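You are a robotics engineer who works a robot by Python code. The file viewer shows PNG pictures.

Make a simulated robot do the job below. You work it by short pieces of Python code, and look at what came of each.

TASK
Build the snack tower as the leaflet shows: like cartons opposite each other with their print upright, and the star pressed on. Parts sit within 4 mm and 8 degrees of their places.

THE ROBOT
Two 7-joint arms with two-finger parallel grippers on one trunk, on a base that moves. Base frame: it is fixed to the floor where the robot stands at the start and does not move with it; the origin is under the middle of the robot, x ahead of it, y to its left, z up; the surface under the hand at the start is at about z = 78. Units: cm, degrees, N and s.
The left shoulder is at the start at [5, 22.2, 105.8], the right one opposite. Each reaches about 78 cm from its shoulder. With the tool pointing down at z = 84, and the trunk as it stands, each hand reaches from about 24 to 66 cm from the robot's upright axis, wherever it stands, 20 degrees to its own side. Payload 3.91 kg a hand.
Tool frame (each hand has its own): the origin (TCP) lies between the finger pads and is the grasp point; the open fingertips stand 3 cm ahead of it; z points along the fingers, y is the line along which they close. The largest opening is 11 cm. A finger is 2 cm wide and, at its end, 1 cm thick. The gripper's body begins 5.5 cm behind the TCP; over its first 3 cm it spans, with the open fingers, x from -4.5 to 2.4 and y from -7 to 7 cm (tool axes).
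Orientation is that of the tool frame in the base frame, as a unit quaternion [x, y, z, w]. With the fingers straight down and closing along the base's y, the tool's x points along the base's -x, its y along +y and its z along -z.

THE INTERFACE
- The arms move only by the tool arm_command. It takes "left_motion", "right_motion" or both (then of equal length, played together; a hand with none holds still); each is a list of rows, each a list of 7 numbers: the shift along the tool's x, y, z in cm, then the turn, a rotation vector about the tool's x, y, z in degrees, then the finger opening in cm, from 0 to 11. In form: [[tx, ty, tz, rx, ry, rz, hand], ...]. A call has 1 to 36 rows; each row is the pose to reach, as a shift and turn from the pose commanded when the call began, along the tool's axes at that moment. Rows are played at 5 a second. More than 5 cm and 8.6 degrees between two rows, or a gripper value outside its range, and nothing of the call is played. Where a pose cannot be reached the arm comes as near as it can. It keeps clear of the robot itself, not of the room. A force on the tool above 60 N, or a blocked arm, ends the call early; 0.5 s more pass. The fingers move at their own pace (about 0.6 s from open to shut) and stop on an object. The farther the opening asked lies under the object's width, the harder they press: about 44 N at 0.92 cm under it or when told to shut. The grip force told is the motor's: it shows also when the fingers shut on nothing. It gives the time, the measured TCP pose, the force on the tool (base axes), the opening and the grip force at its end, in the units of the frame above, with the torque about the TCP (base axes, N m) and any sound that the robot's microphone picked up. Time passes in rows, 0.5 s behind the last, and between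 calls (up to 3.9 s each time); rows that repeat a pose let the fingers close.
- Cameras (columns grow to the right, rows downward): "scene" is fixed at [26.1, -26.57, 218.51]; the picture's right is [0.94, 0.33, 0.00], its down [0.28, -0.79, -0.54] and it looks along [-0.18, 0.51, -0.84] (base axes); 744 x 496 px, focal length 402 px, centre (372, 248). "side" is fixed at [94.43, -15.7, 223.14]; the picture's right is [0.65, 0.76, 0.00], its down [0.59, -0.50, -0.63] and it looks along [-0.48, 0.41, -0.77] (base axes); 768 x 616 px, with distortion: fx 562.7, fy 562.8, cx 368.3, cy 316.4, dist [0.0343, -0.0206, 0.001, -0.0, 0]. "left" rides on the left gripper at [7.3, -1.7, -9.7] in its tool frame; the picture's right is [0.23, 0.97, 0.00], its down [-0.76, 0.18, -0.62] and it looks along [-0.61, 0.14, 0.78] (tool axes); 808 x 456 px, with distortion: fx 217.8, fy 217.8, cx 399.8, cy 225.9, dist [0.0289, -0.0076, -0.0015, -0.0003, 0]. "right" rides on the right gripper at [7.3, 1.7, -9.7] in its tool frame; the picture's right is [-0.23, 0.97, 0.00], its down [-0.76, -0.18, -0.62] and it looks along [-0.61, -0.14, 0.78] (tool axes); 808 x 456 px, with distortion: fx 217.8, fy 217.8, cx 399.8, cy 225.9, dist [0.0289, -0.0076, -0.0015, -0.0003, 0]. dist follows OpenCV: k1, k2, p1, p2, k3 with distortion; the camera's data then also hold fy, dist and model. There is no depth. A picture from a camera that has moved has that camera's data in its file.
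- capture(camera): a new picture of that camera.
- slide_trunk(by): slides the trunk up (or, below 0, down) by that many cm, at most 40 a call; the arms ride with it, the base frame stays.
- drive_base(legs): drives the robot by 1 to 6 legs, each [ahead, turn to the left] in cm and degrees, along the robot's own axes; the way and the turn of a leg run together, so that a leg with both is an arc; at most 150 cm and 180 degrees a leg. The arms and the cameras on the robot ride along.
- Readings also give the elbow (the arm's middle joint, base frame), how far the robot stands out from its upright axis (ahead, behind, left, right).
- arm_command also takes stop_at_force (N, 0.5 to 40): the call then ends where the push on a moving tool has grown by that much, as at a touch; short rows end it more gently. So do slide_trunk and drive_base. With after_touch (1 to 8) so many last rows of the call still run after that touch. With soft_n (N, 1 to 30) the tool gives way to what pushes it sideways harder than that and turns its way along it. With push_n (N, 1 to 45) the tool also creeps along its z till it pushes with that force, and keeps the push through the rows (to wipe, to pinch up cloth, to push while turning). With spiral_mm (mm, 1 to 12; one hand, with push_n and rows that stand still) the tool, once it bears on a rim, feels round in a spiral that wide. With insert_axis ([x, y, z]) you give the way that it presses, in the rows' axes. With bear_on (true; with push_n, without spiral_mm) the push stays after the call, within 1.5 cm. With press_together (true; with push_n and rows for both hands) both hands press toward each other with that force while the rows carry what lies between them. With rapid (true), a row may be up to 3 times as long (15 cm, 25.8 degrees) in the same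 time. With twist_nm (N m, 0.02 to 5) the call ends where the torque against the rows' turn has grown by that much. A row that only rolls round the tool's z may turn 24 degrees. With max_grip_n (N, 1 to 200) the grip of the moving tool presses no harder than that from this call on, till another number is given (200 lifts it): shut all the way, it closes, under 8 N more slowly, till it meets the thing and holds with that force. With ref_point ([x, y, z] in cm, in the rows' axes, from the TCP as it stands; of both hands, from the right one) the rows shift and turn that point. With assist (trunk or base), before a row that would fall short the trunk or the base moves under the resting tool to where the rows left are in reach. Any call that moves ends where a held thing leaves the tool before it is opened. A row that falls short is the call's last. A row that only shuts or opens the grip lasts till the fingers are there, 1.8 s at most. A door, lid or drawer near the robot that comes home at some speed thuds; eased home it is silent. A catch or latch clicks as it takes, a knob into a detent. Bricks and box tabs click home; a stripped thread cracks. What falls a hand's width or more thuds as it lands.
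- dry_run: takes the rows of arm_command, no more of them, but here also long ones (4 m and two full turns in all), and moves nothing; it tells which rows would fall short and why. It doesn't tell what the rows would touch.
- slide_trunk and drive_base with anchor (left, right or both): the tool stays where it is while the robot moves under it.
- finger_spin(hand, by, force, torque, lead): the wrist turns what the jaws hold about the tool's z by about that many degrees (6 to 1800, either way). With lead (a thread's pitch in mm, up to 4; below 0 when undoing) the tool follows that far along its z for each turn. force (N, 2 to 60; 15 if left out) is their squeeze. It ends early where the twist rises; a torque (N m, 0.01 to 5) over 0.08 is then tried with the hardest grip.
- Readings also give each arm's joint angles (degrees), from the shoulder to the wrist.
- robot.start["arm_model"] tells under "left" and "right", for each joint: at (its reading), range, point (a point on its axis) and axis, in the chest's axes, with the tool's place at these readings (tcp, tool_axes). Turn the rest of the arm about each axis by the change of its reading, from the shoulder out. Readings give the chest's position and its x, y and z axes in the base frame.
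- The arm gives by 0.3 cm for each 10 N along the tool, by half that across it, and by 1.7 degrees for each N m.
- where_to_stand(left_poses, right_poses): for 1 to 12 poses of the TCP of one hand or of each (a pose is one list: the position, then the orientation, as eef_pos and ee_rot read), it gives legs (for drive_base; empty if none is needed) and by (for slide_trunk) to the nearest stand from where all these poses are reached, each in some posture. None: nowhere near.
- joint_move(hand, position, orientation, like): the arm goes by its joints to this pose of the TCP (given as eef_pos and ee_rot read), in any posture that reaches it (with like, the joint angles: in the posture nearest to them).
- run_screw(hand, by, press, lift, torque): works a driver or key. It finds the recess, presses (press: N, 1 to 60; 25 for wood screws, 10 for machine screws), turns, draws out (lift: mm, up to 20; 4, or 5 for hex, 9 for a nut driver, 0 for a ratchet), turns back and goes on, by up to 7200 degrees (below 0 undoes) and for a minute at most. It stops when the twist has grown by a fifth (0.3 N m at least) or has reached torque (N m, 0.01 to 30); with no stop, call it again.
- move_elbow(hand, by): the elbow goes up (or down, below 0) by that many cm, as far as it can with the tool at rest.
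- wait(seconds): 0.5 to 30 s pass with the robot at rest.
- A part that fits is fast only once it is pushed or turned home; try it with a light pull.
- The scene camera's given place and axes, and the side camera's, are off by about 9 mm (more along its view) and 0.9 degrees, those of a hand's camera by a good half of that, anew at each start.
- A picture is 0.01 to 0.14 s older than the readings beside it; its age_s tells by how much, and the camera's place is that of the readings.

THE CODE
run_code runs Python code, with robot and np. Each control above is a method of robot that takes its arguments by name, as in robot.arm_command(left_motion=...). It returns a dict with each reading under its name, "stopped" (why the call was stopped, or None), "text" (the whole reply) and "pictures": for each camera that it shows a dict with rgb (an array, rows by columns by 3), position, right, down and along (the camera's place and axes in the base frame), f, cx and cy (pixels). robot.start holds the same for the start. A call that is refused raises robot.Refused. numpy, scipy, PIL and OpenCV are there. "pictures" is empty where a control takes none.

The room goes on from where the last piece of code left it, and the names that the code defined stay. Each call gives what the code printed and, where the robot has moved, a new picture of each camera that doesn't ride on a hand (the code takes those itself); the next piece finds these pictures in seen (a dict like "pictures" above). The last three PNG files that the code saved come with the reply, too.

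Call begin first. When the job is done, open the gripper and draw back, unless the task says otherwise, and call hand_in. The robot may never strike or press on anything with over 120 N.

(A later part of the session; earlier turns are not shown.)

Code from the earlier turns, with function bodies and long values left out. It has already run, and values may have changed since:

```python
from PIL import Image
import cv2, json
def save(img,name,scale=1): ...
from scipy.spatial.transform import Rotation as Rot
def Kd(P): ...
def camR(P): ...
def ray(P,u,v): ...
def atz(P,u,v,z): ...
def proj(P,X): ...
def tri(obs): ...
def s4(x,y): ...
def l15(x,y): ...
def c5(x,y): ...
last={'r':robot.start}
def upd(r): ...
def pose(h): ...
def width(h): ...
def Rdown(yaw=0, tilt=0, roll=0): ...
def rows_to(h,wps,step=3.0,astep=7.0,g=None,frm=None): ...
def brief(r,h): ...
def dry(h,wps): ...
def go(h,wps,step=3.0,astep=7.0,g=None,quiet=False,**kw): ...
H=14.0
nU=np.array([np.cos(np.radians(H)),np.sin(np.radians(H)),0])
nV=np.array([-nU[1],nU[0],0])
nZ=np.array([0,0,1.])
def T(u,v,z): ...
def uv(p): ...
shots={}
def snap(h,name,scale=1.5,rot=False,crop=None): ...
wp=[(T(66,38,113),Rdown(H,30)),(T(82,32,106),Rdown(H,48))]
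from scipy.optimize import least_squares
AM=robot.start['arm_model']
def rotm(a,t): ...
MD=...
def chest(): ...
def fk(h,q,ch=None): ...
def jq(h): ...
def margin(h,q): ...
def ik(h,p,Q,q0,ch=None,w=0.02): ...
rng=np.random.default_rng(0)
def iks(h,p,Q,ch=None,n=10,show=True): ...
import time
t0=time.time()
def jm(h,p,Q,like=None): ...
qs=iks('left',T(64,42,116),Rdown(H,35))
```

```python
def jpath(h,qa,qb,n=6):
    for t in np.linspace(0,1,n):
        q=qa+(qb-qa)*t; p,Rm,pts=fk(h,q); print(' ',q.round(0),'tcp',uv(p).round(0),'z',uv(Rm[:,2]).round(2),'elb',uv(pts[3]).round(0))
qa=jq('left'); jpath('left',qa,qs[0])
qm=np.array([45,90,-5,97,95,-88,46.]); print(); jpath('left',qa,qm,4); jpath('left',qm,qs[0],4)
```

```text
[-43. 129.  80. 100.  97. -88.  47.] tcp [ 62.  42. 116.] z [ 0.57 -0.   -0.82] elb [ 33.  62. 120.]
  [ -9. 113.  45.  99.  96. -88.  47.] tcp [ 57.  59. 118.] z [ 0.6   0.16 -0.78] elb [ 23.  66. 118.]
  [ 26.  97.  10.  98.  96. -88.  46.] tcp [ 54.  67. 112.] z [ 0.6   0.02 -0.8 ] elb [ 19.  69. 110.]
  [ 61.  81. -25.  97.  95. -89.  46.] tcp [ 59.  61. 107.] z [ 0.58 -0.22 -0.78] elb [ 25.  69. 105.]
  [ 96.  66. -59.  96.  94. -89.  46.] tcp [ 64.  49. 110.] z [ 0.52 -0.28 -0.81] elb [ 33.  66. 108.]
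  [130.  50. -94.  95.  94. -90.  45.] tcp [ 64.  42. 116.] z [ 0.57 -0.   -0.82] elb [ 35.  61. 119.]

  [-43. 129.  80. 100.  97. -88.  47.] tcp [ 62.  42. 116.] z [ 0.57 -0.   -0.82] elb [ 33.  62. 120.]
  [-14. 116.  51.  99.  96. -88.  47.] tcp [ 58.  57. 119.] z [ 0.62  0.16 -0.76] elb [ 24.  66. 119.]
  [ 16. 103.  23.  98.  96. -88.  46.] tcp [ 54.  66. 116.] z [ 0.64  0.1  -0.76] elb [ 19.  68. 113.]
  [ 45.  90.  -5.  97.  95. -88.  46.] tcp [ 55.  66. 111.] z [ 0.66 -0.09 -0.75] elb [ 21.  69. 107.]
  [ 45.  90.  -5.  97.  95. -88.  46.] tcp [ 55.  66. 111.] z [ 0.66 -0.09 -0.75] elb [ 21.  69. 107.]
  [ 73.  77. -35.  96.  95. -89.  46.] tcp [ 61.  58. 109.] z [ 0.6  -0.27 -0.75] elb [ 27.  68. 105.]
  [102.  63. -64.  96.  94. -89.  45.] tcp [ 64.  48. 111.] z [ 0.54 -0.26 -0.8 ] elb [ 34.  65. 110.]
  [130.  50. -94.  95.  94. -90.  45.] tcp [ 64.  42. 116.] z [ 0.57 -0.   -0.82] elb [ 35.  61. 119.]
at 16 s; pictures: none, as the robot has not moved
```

```python
def jmq(h,q):
    p,Rm,_=fk(h,np.array(q,float)); return jm(h,p,Rot.from_matrix(Rm),like=q)
r=jmq('left',qm)
r=jmq('left',qs[0])
wp=[(T(76,33,110),Rdown(H,45)),(T(86,29,102),Rdown(H,45))]
dry('left',wp)
```

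```text
left t 18.8 pos [ 37.94  77.66 111.53] z [ 0.66  0.07 -0.75] x [-0.45 -0.76 -0.47] F [0.0, 0.3, 0.2] T [0.01, 0.01, -0.02] w 10.99 gf 0.1 stop None
   q [ 33.1 105.1  -7.2  97.3 109.  -72.6  42.8]
left t 22.5 pos [ 52.1   56.23 116.17] z [ 0.56  0.14 -0.82] x [-0.79 -0.2  -0.57] F [-0.3, 0.0, -0.6] T [0.0, 0.03, -0.01] w 10.99 gf 0.0 stop None
   q [126.7  49.6 -88.9  94.9  91.3 -92.2  45.1]
every row is in reach
at 23 s; pictures: scene, side
```

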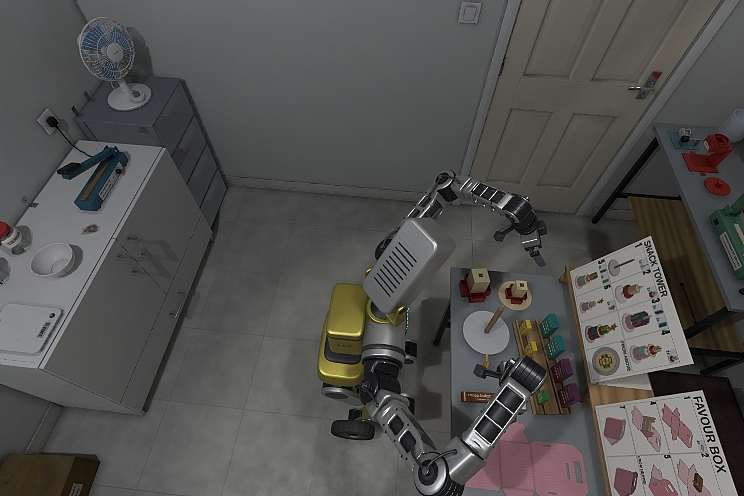

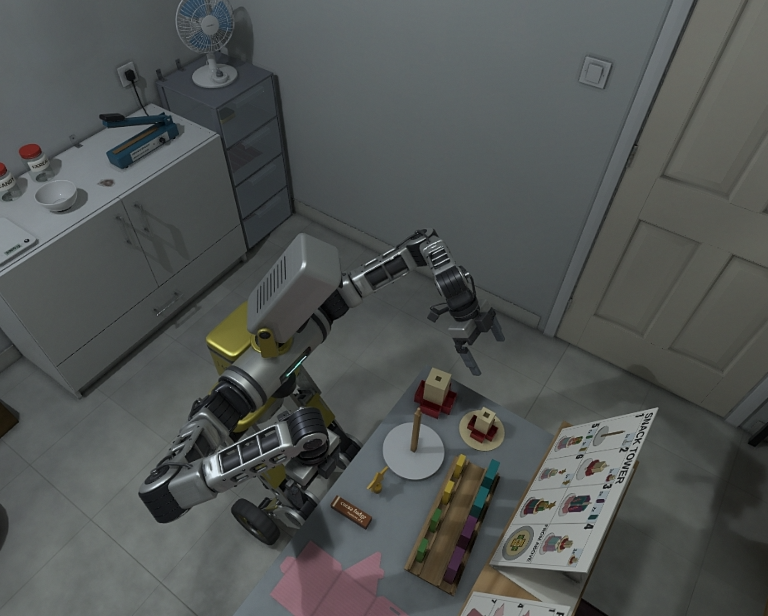

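```python
r=go('left',wp);print(jq('left'))
P=snap('left','leaf2',2.5,rot=True,crop=(100,0,700,300))
```

```text
left t 25.2 pos [ 76.23  48.93 102.01] z [ 0.68  0.17 -0.71] x [-0.69 -0.17 -0.7 ] F [-0.6, -0.2, -0.1] T [0.04, 0.0, 0.0] w 10.99 gf 0.0 stop None
    ["left joints allow a turn about the tool's z of: [210.0, -130.0]"]
[103.1  12.7 -96.7  49.5  73.3 -60.2  42.8]
at 25 s; pictures: scene, side, leaf2.png
```

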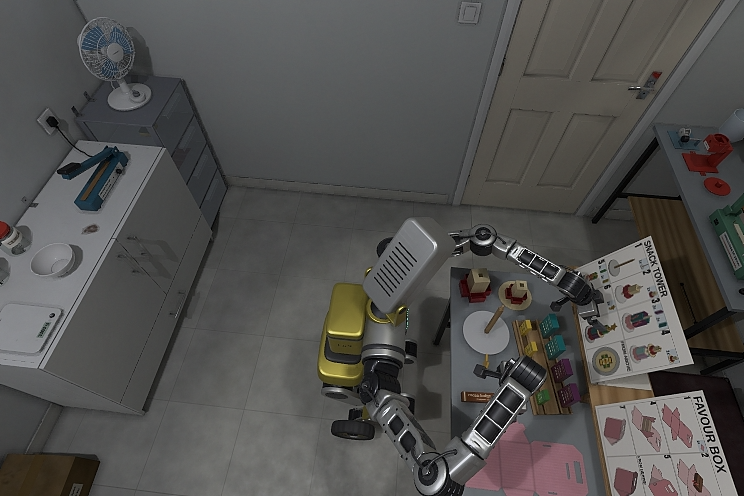

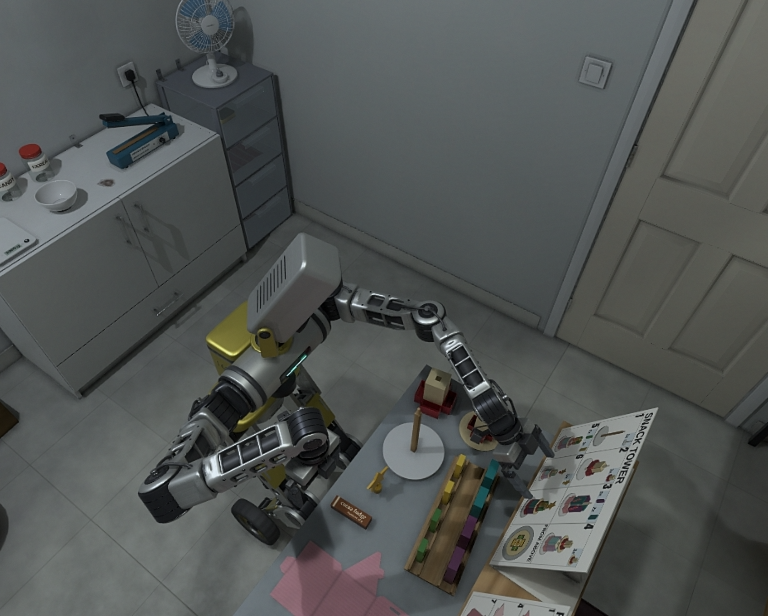

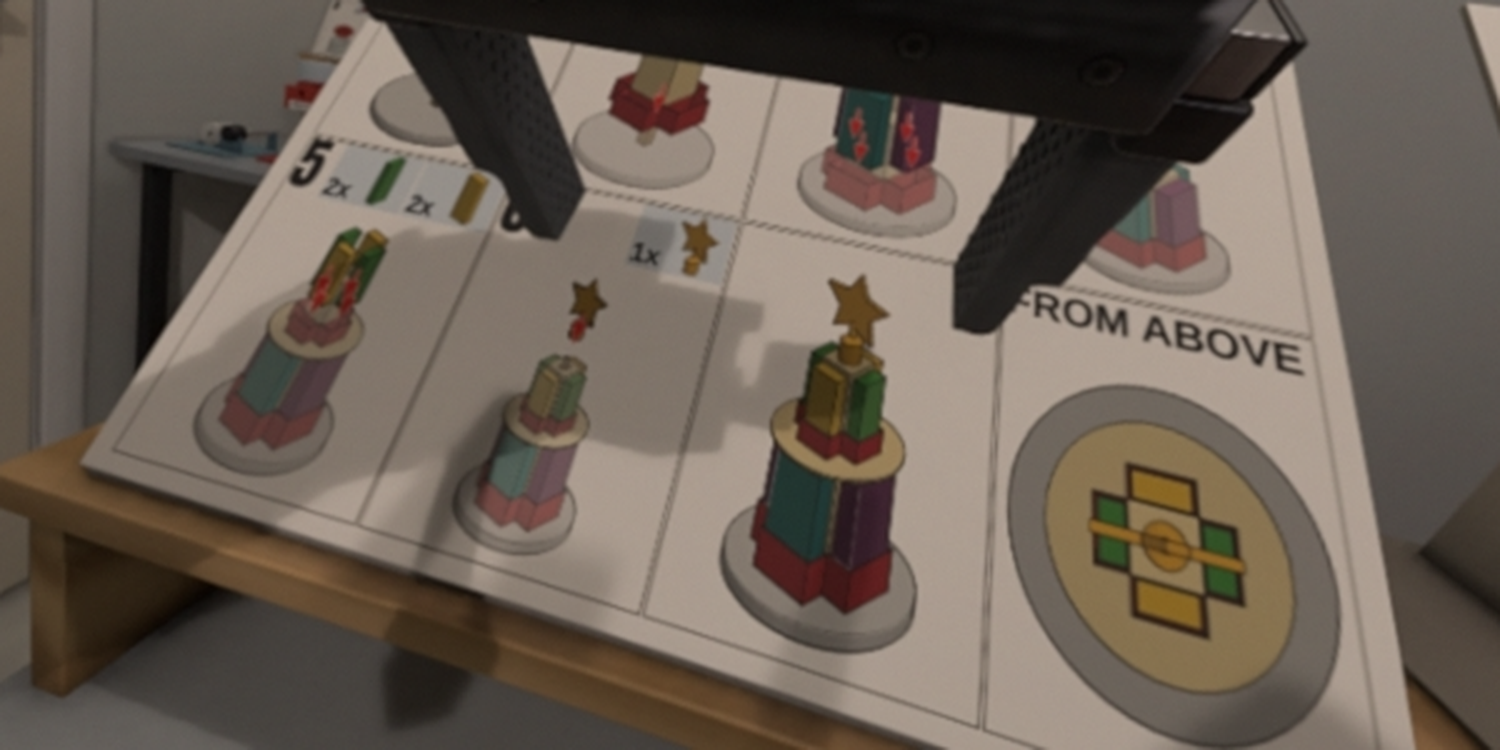

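```python
r=go('left',[(T(78,29,106),Rdown(H,30)),(T(71,27,101),Rdown(H,12))]);print(jq('left'))
P=snap('left','v1',2.5,rot=True,crop=(100,0,700,300))
r=go('left',[(T(71,30,107),Rdown(H,12)),(T(66,44,104),Rdown(H,-5)),(T(66,44,97),Rdown(H,-5))]);print(jq('left'))
P=snap('left','v2',2.5,rot=True,crop=(100,0,700,300))
```

```text
left t 26.8 pos [ 62.25  43.52 100.91] z [ 0.21  0.05 -0.98] x [-0.95 -0.23 -0.21] F [-0.1, 0.5, 0.5] T [-0.04, 0.01, -0.03] w 10.99 gf 0.0 stop None
    ["left joints allow a turn about the tool's z of: [220.0, -120.0]"]
[107.6  18.7 -92.8  67.8  95.1 -90.9  48.5]
left t 29.6 pos [53.49 58.64 96.92] z [-0.09 -0.02 -1.  ] x [-0.97 -0.24  0.09] F [-0.4, 0.4, 0.9] T [0.01, 0.01, 0.0] w 10.99 gf 0.0 stop None
    ["left joints allow a turn about the tool's z of: [200.0, -140.0]"]
[ 107.1   40.   -98.9   72.5  104.6 -100.3   32.4]
at 30 s; pictures: scene, side, v1.png, v2.png
```

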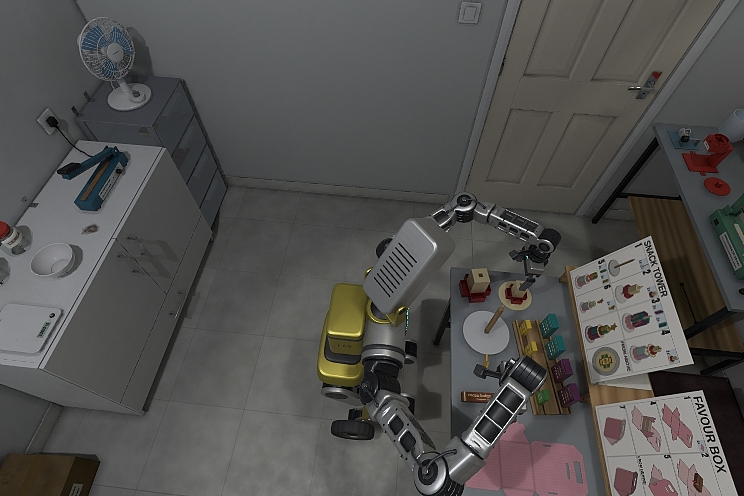

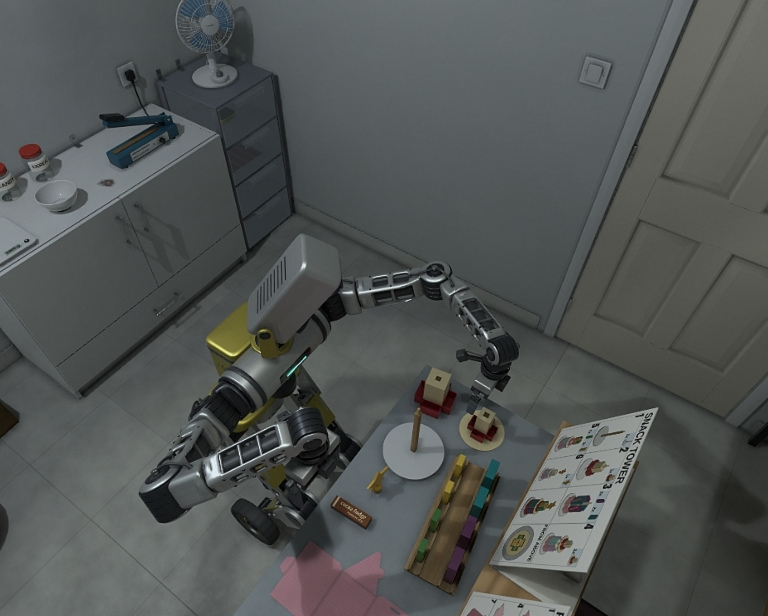

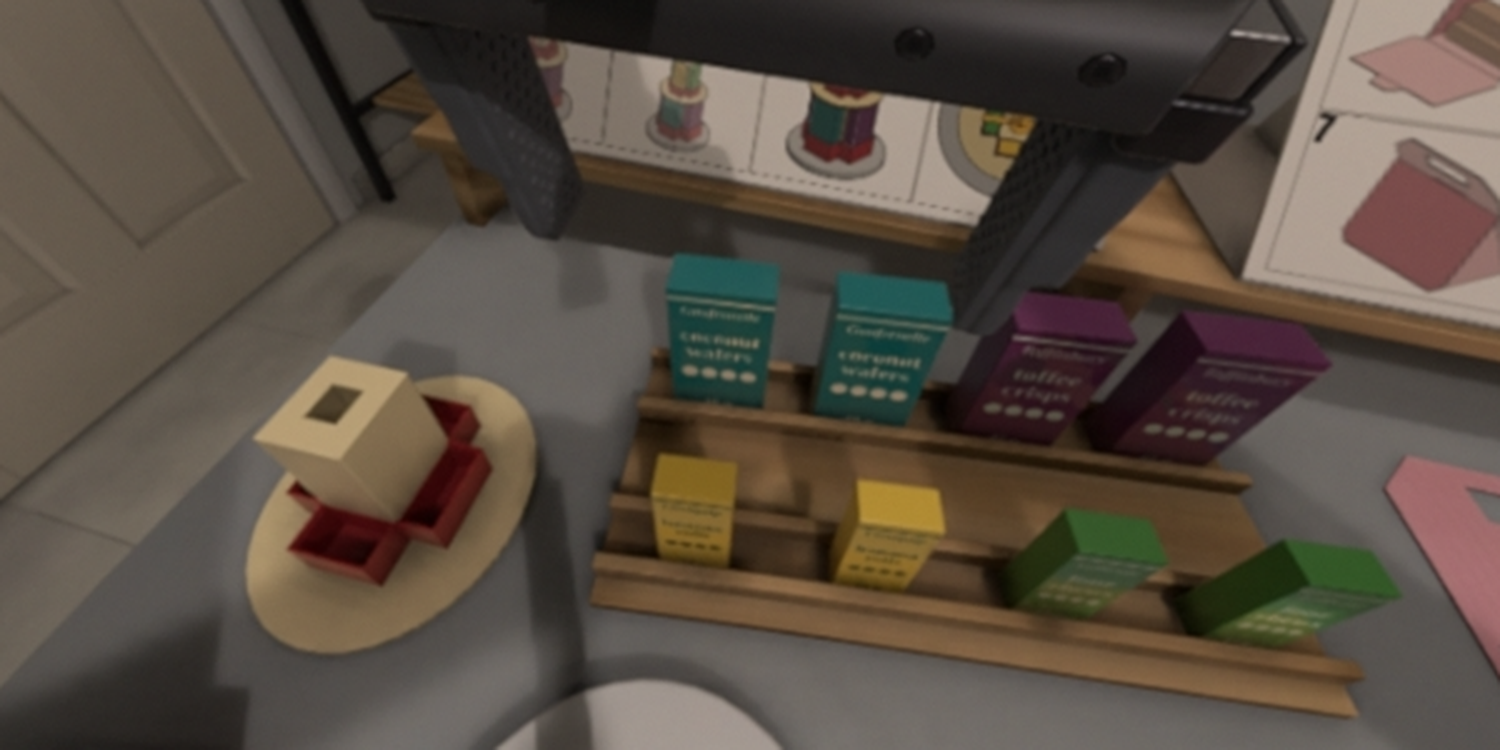

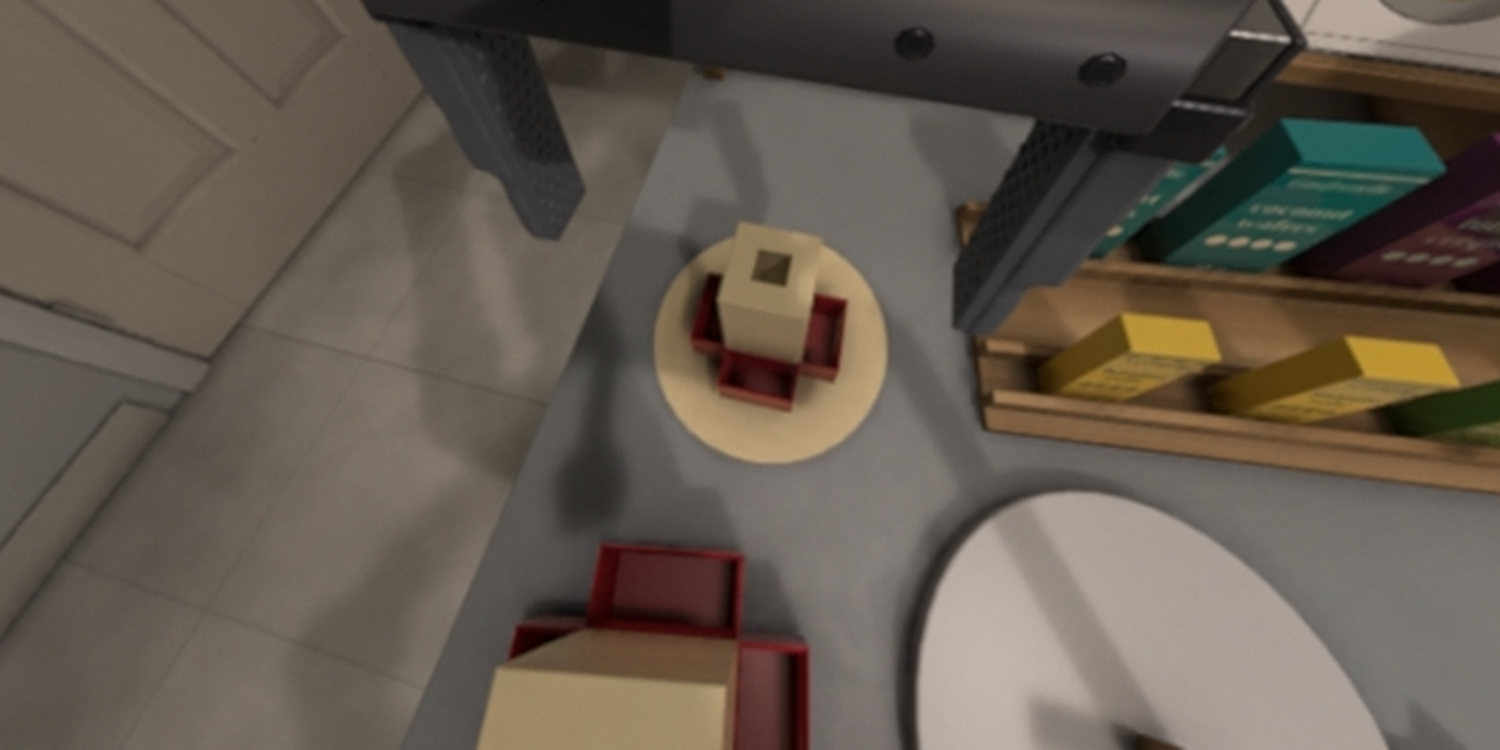

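```python
r=go('left',[(T(56,44,99),Rdown(H,0))]);print(jq('left'))
P=snap('left','v3',2.5,rot=True,crop=(100,0,700,300))
r=go('left',[(T(56,44,108),Rdown(H,0)),(T(59,27,108),Rdown(H,0))]);print(jq('left'))
P=snap('left','v4',2.5,rot=True,crop=(100,0,700,300))
wp=[(T(62,33,108),Rdown(H-90,0))]
dry('left',wp)
```

```text
left t 30.8 pos [43.95 56.43 98.87] z [-0.    0.01 -1.  ] x [-0.97 -0.24  0.  ] F [0.1, -0.1, 0.4] T [0.0, -0.01, 0.0] w 10.99 gf 0.2 stop None
    ["left joints allow a turn about the tool's z of: [220.0, -120.0]"]
[113.2  57.2 -96.3 104.7 105.5 -99.9  47.5]
left t 33.3 pos [ 50.45  40.37 108.38] z [-0.   -0.01 -1.  ] x [-0.97 -0.24  0.  ] F [0.0, 0.2, -0.5] T [-0.01, 0.01, 0.01] w 10.99 gf 0.1 stop None
    ["left joints allow a turn about the tool's z of: [230.0, -140.0]"]
[ 122.1   24.7  -95.    83.1  118.5 -101.7   59.6]
every row is in reach
at 33 s; pictures: scene, side, v3.png, v4.png
```

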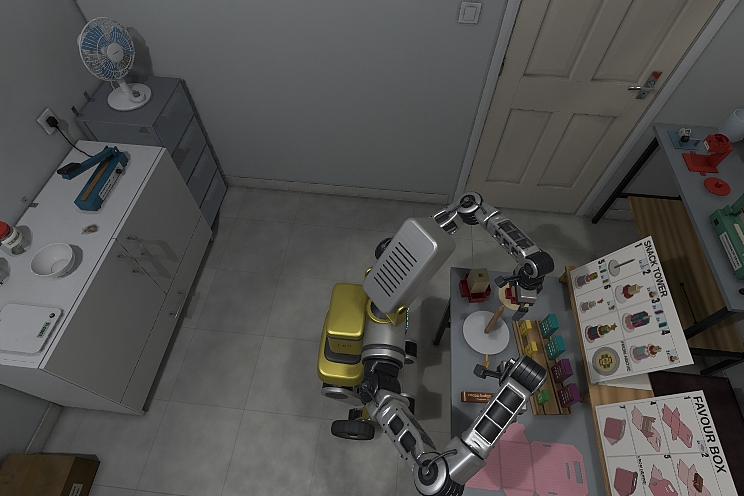

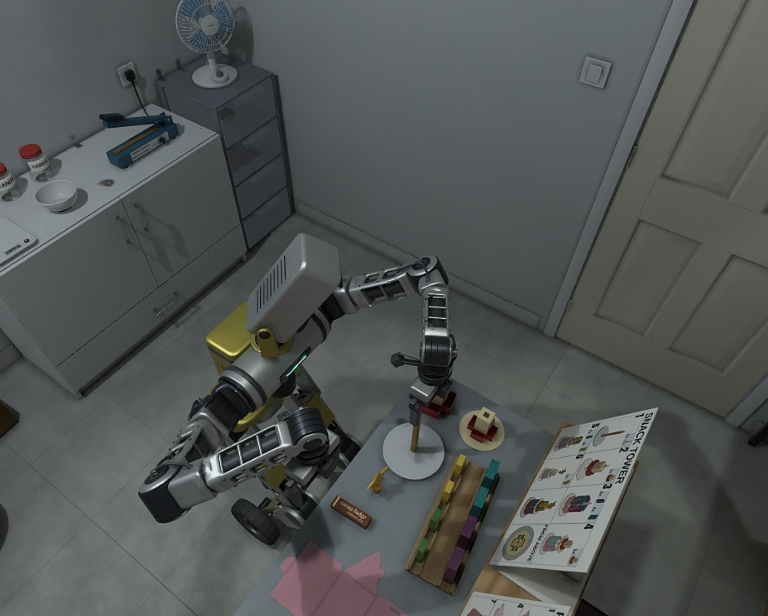

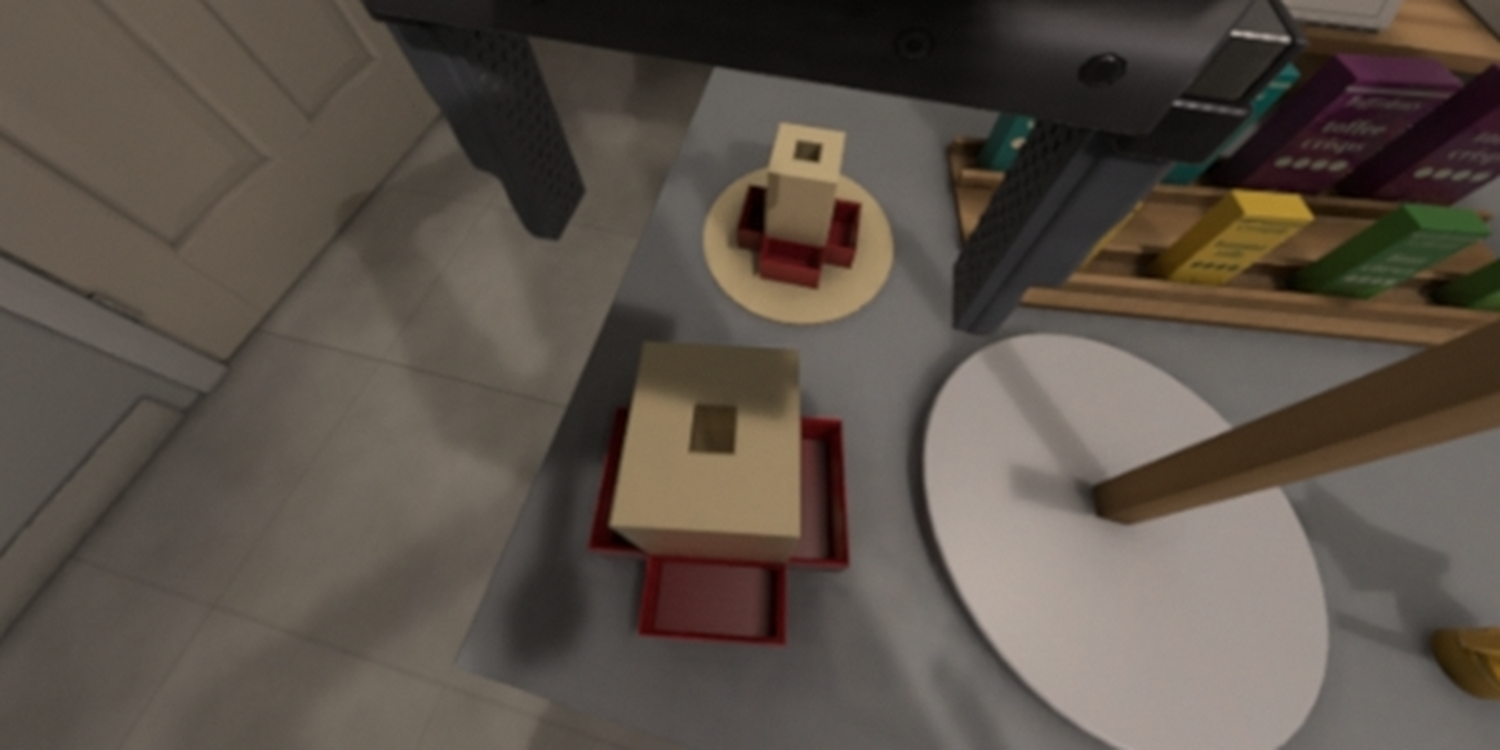

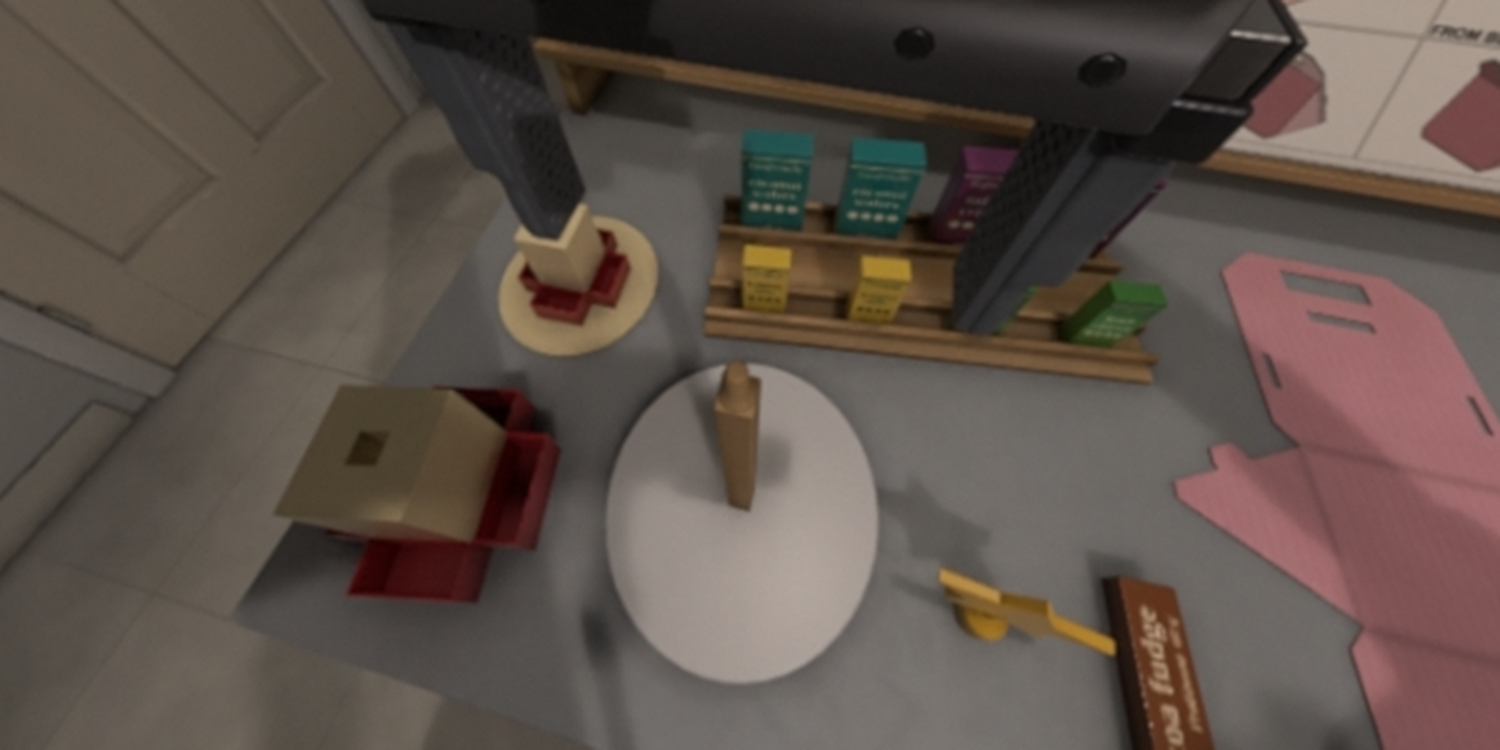

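```python
r=go('left',[(T(60,40,108),Rdown(H-90,0))]);print(jq('left'))
P=snap('left','v5',2.5,rot=True,crop=(100,0,700,300))
wp=[(T(60,36,109),Rdown(H,0)),(T(60,33,109),Rdown(H+90,0))]
dry('left',wp)
r=go('left',wp);print(jq('left'))
P=snap('left','v6',2.5,rot=True,crop=(100,0,700,300))
```

```text
left t 36.4 pos [ 48.65  53.32 107.97] z [ 0. -0. -1.] x [-0.24  0.97 -0.  ] F [-0.1, 0.1, -0.6] T [0.0, 0.01, 0.03] w 10.99 gf 0.1 stop None
    ["left joints allow a turn about the tool's z of: [130.0, -230.0]"]
[ 120.4   42.   -94.2   85.2  111.7 -107.7  -44.7]
left hand would fall short: row 14 (row 14: joint 6, 7 at its end (1 is at the shoulder); short by 0.1 cm and 41.0 degrees; another posture of the arm reaches the last pose; with assist the robot looks for a place from which the rows are in reach)
left t 42.0 pos [ 50.16  46.45 108.85] z [ 0.  0. -1.] x [ 0.25 -0.97 -0.  ] F [-0.7, 0.3, 0.2] T [0.02, -0.01, 0.02] w 10.99 gf 0.1 stop None
    ["left joints allow a turn about the tool's z of: [320.0, -50.0]"]
[ 135.5   28.9 -116.1   83.3  128.2  -94.3  136.7]
at 42 s; pictures: scene, side, v5.png, v6.png
```

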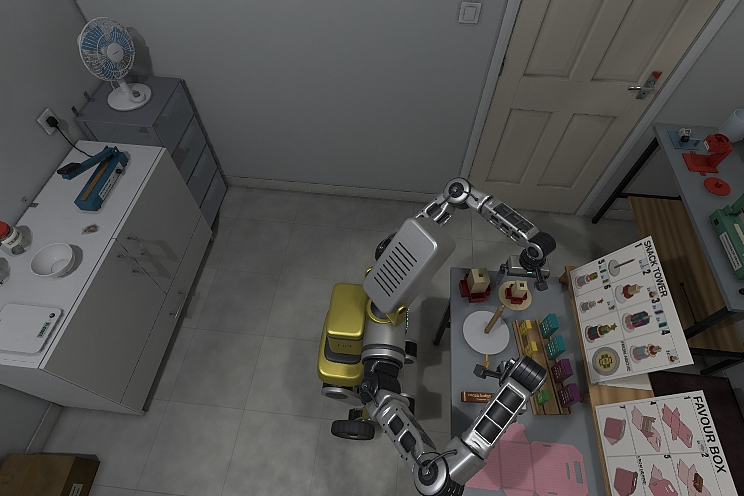

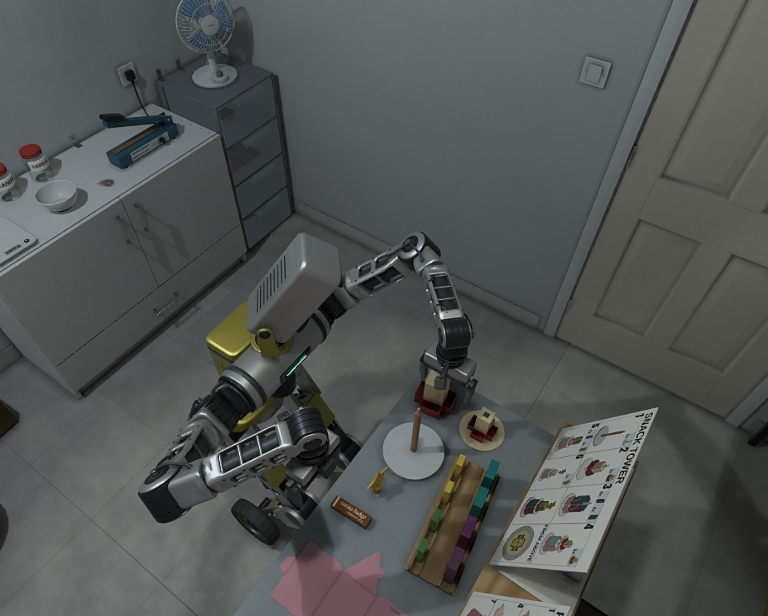

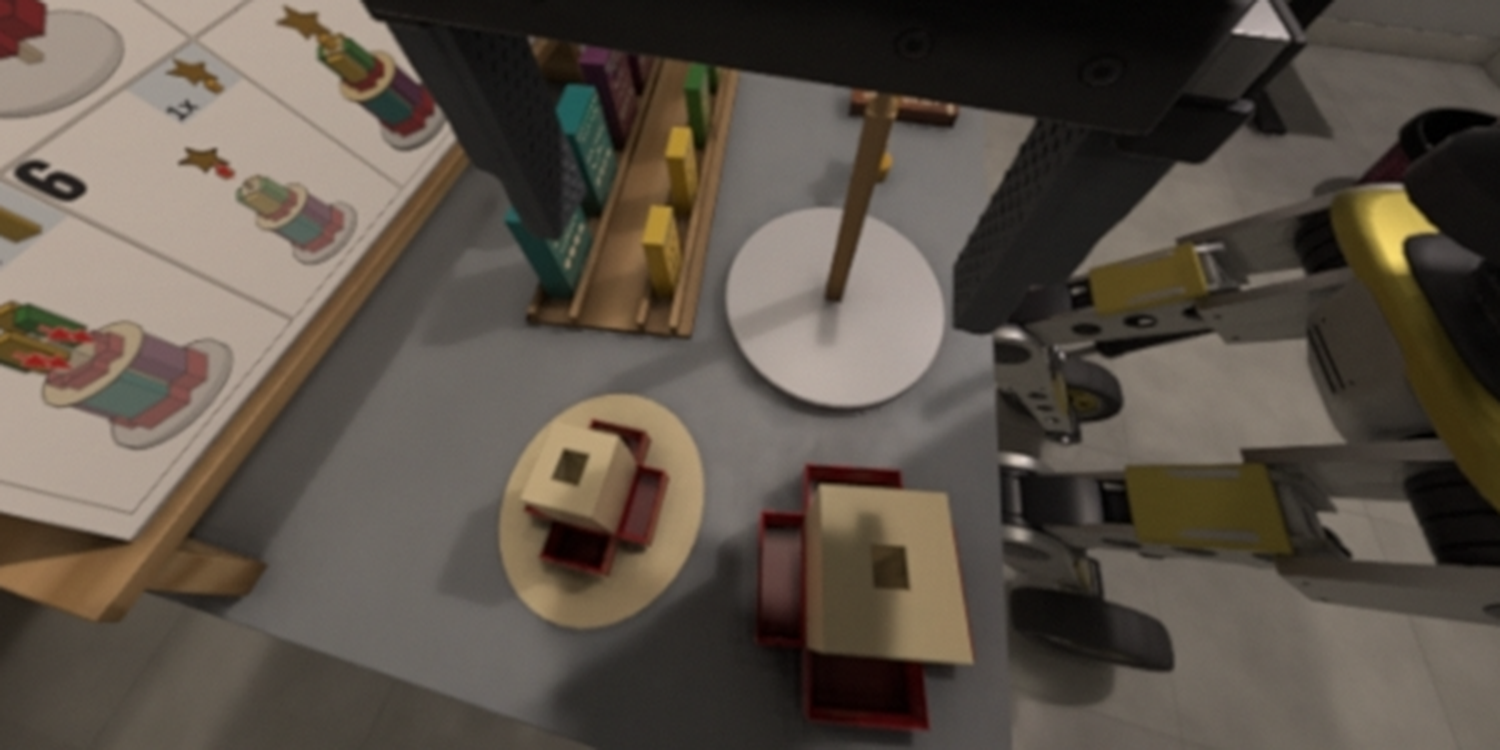

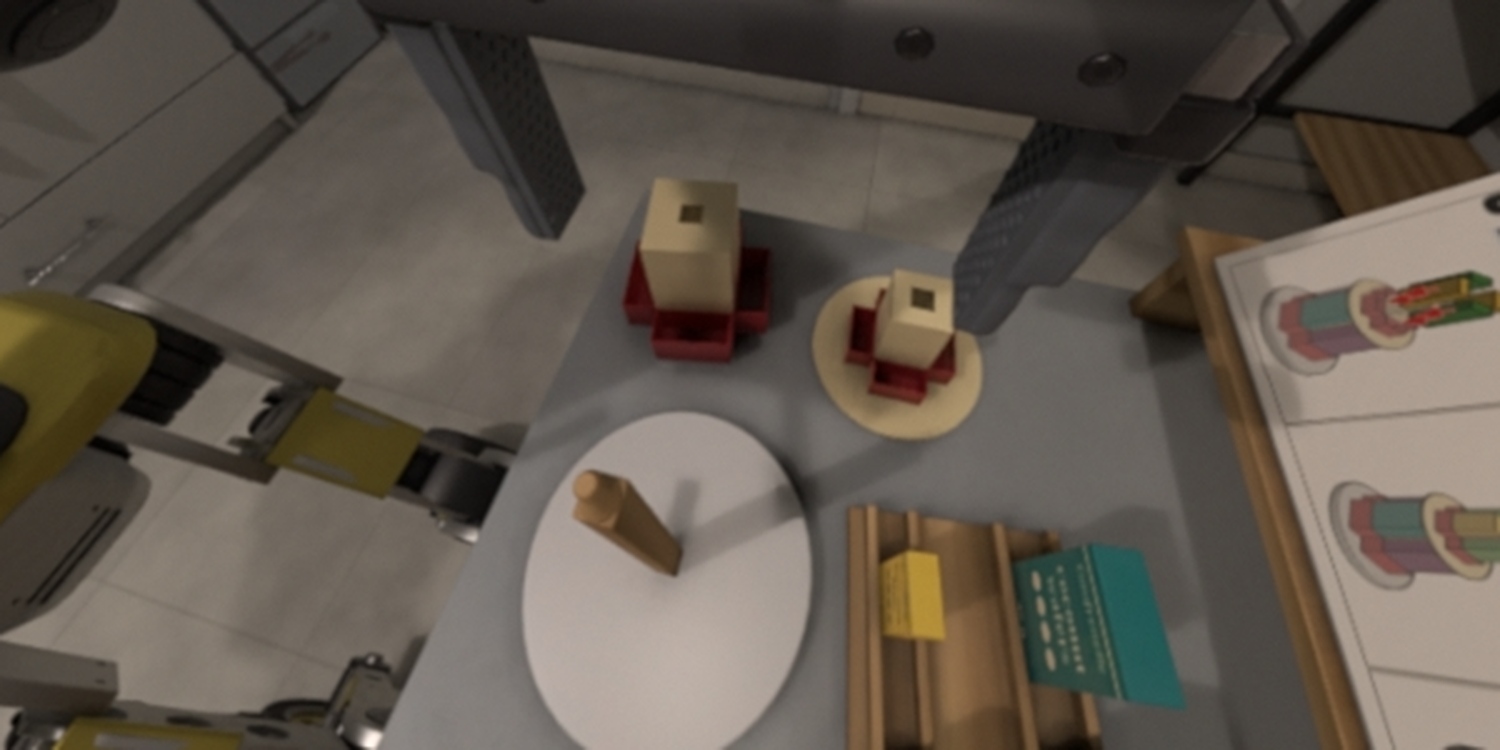

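```python
def d2(x,y): return (699-((x+.5)/2.5-.5),299-((y+.5)/2.5-.5))
OBS={
't1FL':dict(v3=(644,342),v4=(340,386),v2=(498,668),v5=(822,650),v6=(738,183)),
't1FR':dict(v3=(799,350),v4=(450,390),v2=(729,685),v5=(819,485),v6=(738,253)),
't1NR':dict(v3=(800,537),v4=(404,519),v5=(947,492),v6=(641,248)),
't1NL':dict(v3=(611,526),v4=(277,514),v5=(973,663),v6=(655,179)),
't1H':dict(v3=(713.5,428),v4=(367,448),v5=(890,566),v6=(691,213.5)),
't2FL':dict(v1=(330,356),v2=(739,223),v3=(779,124),v5=(521,499),v6=(952,279)),
't2FR':dict(v1=(406,372),v2=(822,236),v3=(845,131),v5=(552,423),v6=(952,332)),
't2NR':dict(v1=(339,460),v2=(810,317),v3=(838,182),v5=(619,434),v6=(889,321)),
't2NL':dict(v1=(255,438),v2=(718,300),v3=(768,173),v5=(593,516),v6=(894,270)),
't2H':dict(v1=(334,403),v2=(771,267.5),v3=(808,151),v5=(571,466),v6=(922.5,298.5)),
'y1FL':dict(v1=(658,454),v4=(744,246),v2=(1122,314),v6=(937,553),v5=(643,238)),
'y1FR':dict(v1=(738,462),v4=(791,249),v2=(1209,321),v6=(945,641),v5=(650,206)),
'y1NR':dict(v1=(735,507),v4=(790,270),v2=(1221,360),v6=(913,637),v5=(672,208)),
'y1NL':dict(v1=(652,497),v4=(742,266),v2=(1129,351),v6=(909,550),v5=(665,240)),
'te1FR':dict(v1=(779,264),v4=(814,134),v6=(1185,709)),
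'te1FL':dict(v1=(675,254),v4=(744,129),v6=(1141,550)),
'te1NL':dict(v1=(667,289),v4=(742,151),v6=(1091,544)),
'te1NR':dict(v1=(778,301),v4=(813,157),v6=(1122,700)),
'p1NL':dict(v3=(639,634),v4=(347,596),v6=(625,305)),
'p1NR':dict(v3=(787,644),v4=(478,602)),
'p1RF':dict(v3=(841,419),v2=(809,644),v5=(805,465),v6=(733,343)),
'p1RN':dict(v3=(850,568),v4=(536,549),v5=(901,470),v6=(653,339)),
'p1FL':dict(v2=(601,544),v5=(756,642),v6=(771,249)),
'p1FR':dict(v2=(745,553),v5=(761,512),v4=(522,390)),
}
del OBS['p1NL']['v6']
CAL={'left':np.zeros(6),'right':np.zeros(6)}
def cor(P,c=None):
    # camera corrected by a mount error c (shift cm, rotvec deg) in camera axes
    h=P.get('h'); 
    if h not in CAL: return P
    c=CAL[h] if c is None else c
    M=camR(P); M2=M@Rot.from_rotvec(c[3:],degrees=True).as_matrix()
    Q=dict(P); Q['position']=np.array(P['position'])+M@c[:3]; Q['right'],Q['down'],Q['along']=M2.T; Q['h']=None; return Q
names=list(OBS)
X0=np.array([tri([(shots[v],*d2(*xy)) for v,xy in OBS[n].items()])[0] for n in names])
def resid(x):
    c=x[:6]; X=x[6:].reshape(-1,3); out=[]
    cams={v:cor(shots[v],c) for v in ['v1','v2','v3','v4','v5','v6']}
    for n,Xi in zip(names,X):
        for v,xy in OBS[n].items(): out+=list(proj(cams[v],Xi)[0]-d2(*xy))
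    return np.r_[out,c[:3]/0.5*0.5,c[3:]/0.5*0.5]
x0=np.r_[np.zeros(6),X0.ravel()]
print('rms0',np.sqrt(np.mean(resid(x0)[:-6]**2)))
s=least_squares(resid,x0,loss='soft_l1',f_scale=0.7)
print('rms',np.sqrt(np.mean(s.fun[:-6]**2)),s.x[:6])
i=0
for n,Xi in zip(names,s.x[6:].reshape(-1,3)):
    k=len(OBS[n]); print(n,uv(Xi),np.linalg.norm(s.fun[i:i+2*k].reshape(-1,2),axis=1)); i+=2*k
cov=np.linalg.inv(s.jac.T@s.jac)*0.4**2; print(np.sqrt(np.diag(cov))[:6])
CAL['left']=s.x[:6].copy()
```

```text
rms0 3.7022697604672565
rms 0.6341325222446544 [ 0.07 -0.11 -1.    0.16  0.48 -0.58]
t1FL [55.08 48.01 89.56] [0.26 1.38 0.17 1.07 0.81]
t1FR [56.16 42.32 89.52] [0.3  1.7  0.32 0.12 2.85]
t1NR [50.47 41.23 89.52] [0.52 1.2  0.71 0.39]
t1NL [49.37 46.93 89.5 ] [0.48 0.95 0.28 0.69]
t1H [52.75 44.63 89.7 ] [0.13 0.83 0.27 0.97]
t2FL [70.56 45.91 86.37] [0.35 0.33 0.23 0.1  0.17]
t2FR [70.72 42.15 86.41] [0.12 0.04 0.65 0.66 0.72]
t2NR [66.88 41.95 86.47] [0.24 0.9  0.25 0.27 1.39]
t2NL [66.79 45.77 86.35] [0.48 0.57 0.21 0.67 0.7 ]
t2H [68.74 43.95 86.44] [0.2  0.59 0.38 0.06 0.28]
y1FL [70.07 30.07 86.49] [0.32 0.99 0.43 0.17 1.4 ]
y1FR [70.63 26.85 86.34] [0.42 1.12 0.25 0.57 0.79]
y1NR [69.17 26.58 86.12] [0.66 1.32 0.33 0.35 0.42]
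y1NL [68.69 29.83 86.16] [0.81 1.23 0.32 1.09 2.18]
te1FR [78.77 26.99 89.54] [0.2  0.61 0.09]
te1FL [78.34 32.18 89.16] [0.29 0.7  0.12]
te1NL [76.24 31.84 89.05] [0.39 0.57 0.09]
te1NR [76.28 26.61 89.87] [0.46 1.   0.04]
p1NL [46.78 46.41 81.54] [0.12 0.17]
p1NR [47.85 40.59 78.47] [0.34 0.52]
p1RF [56.63 39.8  81.1 ] [0.48 0.31 0.59 1.18]
p1RN [50.86 38.56 80.52] [0.29 4.54 0.91 2.42]
p1FL [57.62 48.54 80.91] [0.37 0.19 0.37]
p1FR [58.72 42.81 81.08] [0.54 0.82 0.34]
[0.03 0.07 0.06 0.06 0.05 0.06]
at 42 s; pictures: none, as the robot has not moved
```

```python
from scipy.ndimage import map_coordinates, gaussian_filter
def gmask(w=11):
    poly=[(340,-500),(360,0),(375,22),(385,24),(478,174),(498,180),(528,239),(562,244),(589,190),(534,40),(1030,122),(949,266),(949,333),(992,339),(1030,292),(1063,289),(1167,168),(1208,166),(1259,112),(1314,45),(1280,0),(1700,-500)]
    m=np.zeros((456,808),np.uint8); cv2.fillPoly(m,[np.round([d2(*p) for p in poly]).astype(np.int32)],1)
    m[300:]=1
    return cv2.dilate(m,np.ones((5,5),np.uint8))
GM=gmask()
def rz(a): a=np.radians(a); return np.array([[np.cos(a),-np.sin(a),0],[np.sin(a),np.cos(a),0],[0,0,1]])
MT=np.array([nU,nV,nZ]).T
def seg(a,b,n=8,m=0.15):
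    t=np.linspace(m,1-m,n)[:,None]; a=np.array(a,float);b=np.array(b,float); d=(b-a)/np.linalg.norm(b-a)
    return np.hstack([a+(b-a)*t,np.tile(d,(n,1))])
def rect(u,v,z,yaw,du,dv,n=8,sides=(0,1,2,3)):
    c=np.array([[du,dv,0],[du,-dv,0],[-du,-dv,0],[-du,dv,0]])/2@rz(yaw).T+[u,v,z]  # sides: far,right,near,left
    return np.vstack([seg(c[i],c[(i+1)%4],n) for i in sides])
def circ(u,v,z,r,n=40,a0=0,a1=360):
    a=np.radians(np.linspace(a0,a1,n,endpoint=False)); return np.c_[u+r*np.cos(a),v+r*np.sin(a),np.full(n,z),-np.sin(a),np.cos(a),np.zeros(n)]
def pE(cam,E):
    X=E[:,:3]@MT.T; return proj(cam,X)
def findedge(P,cam,E,rad=2.5,thr=5,mask=None):
    X=E[:,:3]@MT.T; D=E[:,3:]@MT.T
    p=proj(cam,X); t=proj(cam,X+0.01*D)-p; t/=np.linalg.norm(t,axis=1)[:,None]+1e-12; n=np.c_[-t[:,1],t[:,0]]
    if 'lin' not in P: P['lin']=P['rgb'].astype(float)
    im=P['lin']; s=np.arange(-rad-1,rad+1.01,0.25)
    prof=0
    for k in(-1,0,1):
        q=p[:,None,:]+s[None,:,None]*n[:,None,:]+k*t[:,None,:]
        prof=prof+np.stack([map_coordinates(im[...,c],[q[...,1],q[...,0]],order=1,mode='nearest') for c in range(3)],-1)/3
    g=np.linalg.norm(prof[:,6:]-prof[:,:-6],axis=-1)/1.5; sc=s[3:-3]
    i=g.argmax(1); ok=(i>0)&(i<g.shape[1]-1)&(g.max(1)>thr)
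    off=np.zeros(len(p))
    for j in range(len(p)):
        w=np.maximum(g[j]-0.7*g[j,i[j]],0)*(np.abs(sc-sc[i[j]])<1.3); off[j]=(w*sc).sum()/(w.sum()+1e-9)
    hh,ww=im.shape[:2]
    ok&=(p[:,0]>4)&(p[:,0]<ww-5)&(p[:,1]>4)&(p[:,1]<hh-5)&(((X-cam['position'])@cam['along'])>1)
    if mask is not None: ok&=mask[np.clip(p[:,1].round().astype(int),0,hh-1),np.clip(p[:,0].round().astype(int),0,ww-1)]==0
    return p+off[:,None]*n,n,ok
def overlay(name,Es,out=None,scale=3,crop=(150,0,650,300),cam=None,rot=True,col=(0,255,255),pts=None):
    P=shots[name]; cam=cam or cor(P); im=P['rgb'][crop[1]:crop[3],crop[0]:crop[2]]
    im=np.array(Image.fromarray(im).resize((int(im.shape[1]*scale),int(im.shape[0]*scale)),Image.BICUBIC))
    for E in Es:
        for q in pE(cam,np.atleast_2d(E)):
            x=(q[0]-crop[0]+.5)*scale-.5;y=(q[1]-crop[1]+.5)*scale-.5
            if abs(x)<1e4 and abs(y)<1e4: cv2.circle(im,(int(round(x)),int(round(y))),1,col,-1)
    if rot: im=im[::-1,::-1]
    if out!=False: save(im,(out or name+'_o')+'.png')
    return im
OBJ={
't1':dict(p=[52.76,44.62,89.55,10.8,5.8,1.55],f=lambda p:np.vstack([rect(*p[:4],p[4],p[4],10),rect(*p[:4],p[5],p[5],3)]),v=['v2','v3','v4','v5','v6']),
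't2':dict(p=[68.74,43.95,86.4,2,3.8,1.55],f=lambda p:np.vstack([rect(*p[:4],p[4],p[4],8),rect(*p[:4],p[5],p[5],3)]),v=['v1','v2','v3','v5','v6']),
'disc2':dict(p=[68.74,43.95,78.2,7.0],f=lambda p:circ(*p),v=['v1','v2','v3','v4','v5','v6']),
'base':dict(p=[56.6,27.1,78.8,9.0],f=lambda p:circ(*p,n=50),v=['v2','v3','v4','v5','v6']),
'y1':dict(p=[69.65,28.33,86.2,9,1.6,3.25],f=lambda p:rect(*p,n=5),v=['v1','v2','v4','v5','v6']),
'te1':dict(p=[77.4,29.4,89.3,7,2.3,5.2],f=lambda p:rect(*p,n=5),v=['v1','v4','v6']),
}
for n,pts in dict(base=[(606,520),(879,520),(742,684),(680,385),(810,387)],disc2=[(499,300),(659,270),(565,354),(620,217)]).items():
    Q=np.array([uv(atz(cor(shots['v4']),*d2(*p),OBJ[n]['p'][2])) for p in pts])
    s_=least_squares(lambda x:np.hypot(Q[:,0]-x[0],Q[:,1]-x[1])-x[2],[*OBJ[n]['p'][:2],8]); print(n,s_.x,s_.fun)
    OBJ[n]['p']=[s_.x[0],s_.x[1],OBJ[n]['p'][2],s_.x[2]]
ims=[overlay(v,[o['f'](o['p']) for o in OBJ.values()],out=False,scale=1.6) for v in ['v1','v2','v3','v4','v5','v6']]
save(np.vstack([np.hstack(ims[i:i+2]) for i in(0,2,4)]),'ov.png')
```

```text
base [56.35 26.93  8.52] [ 0.06  0.05 -0.06 -0.03 -0.02]
disc2 [68.83 43.97  6.48] [-0.01 -0.02  0.02  0.01]
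at 42 s; pictures: ov.png
```

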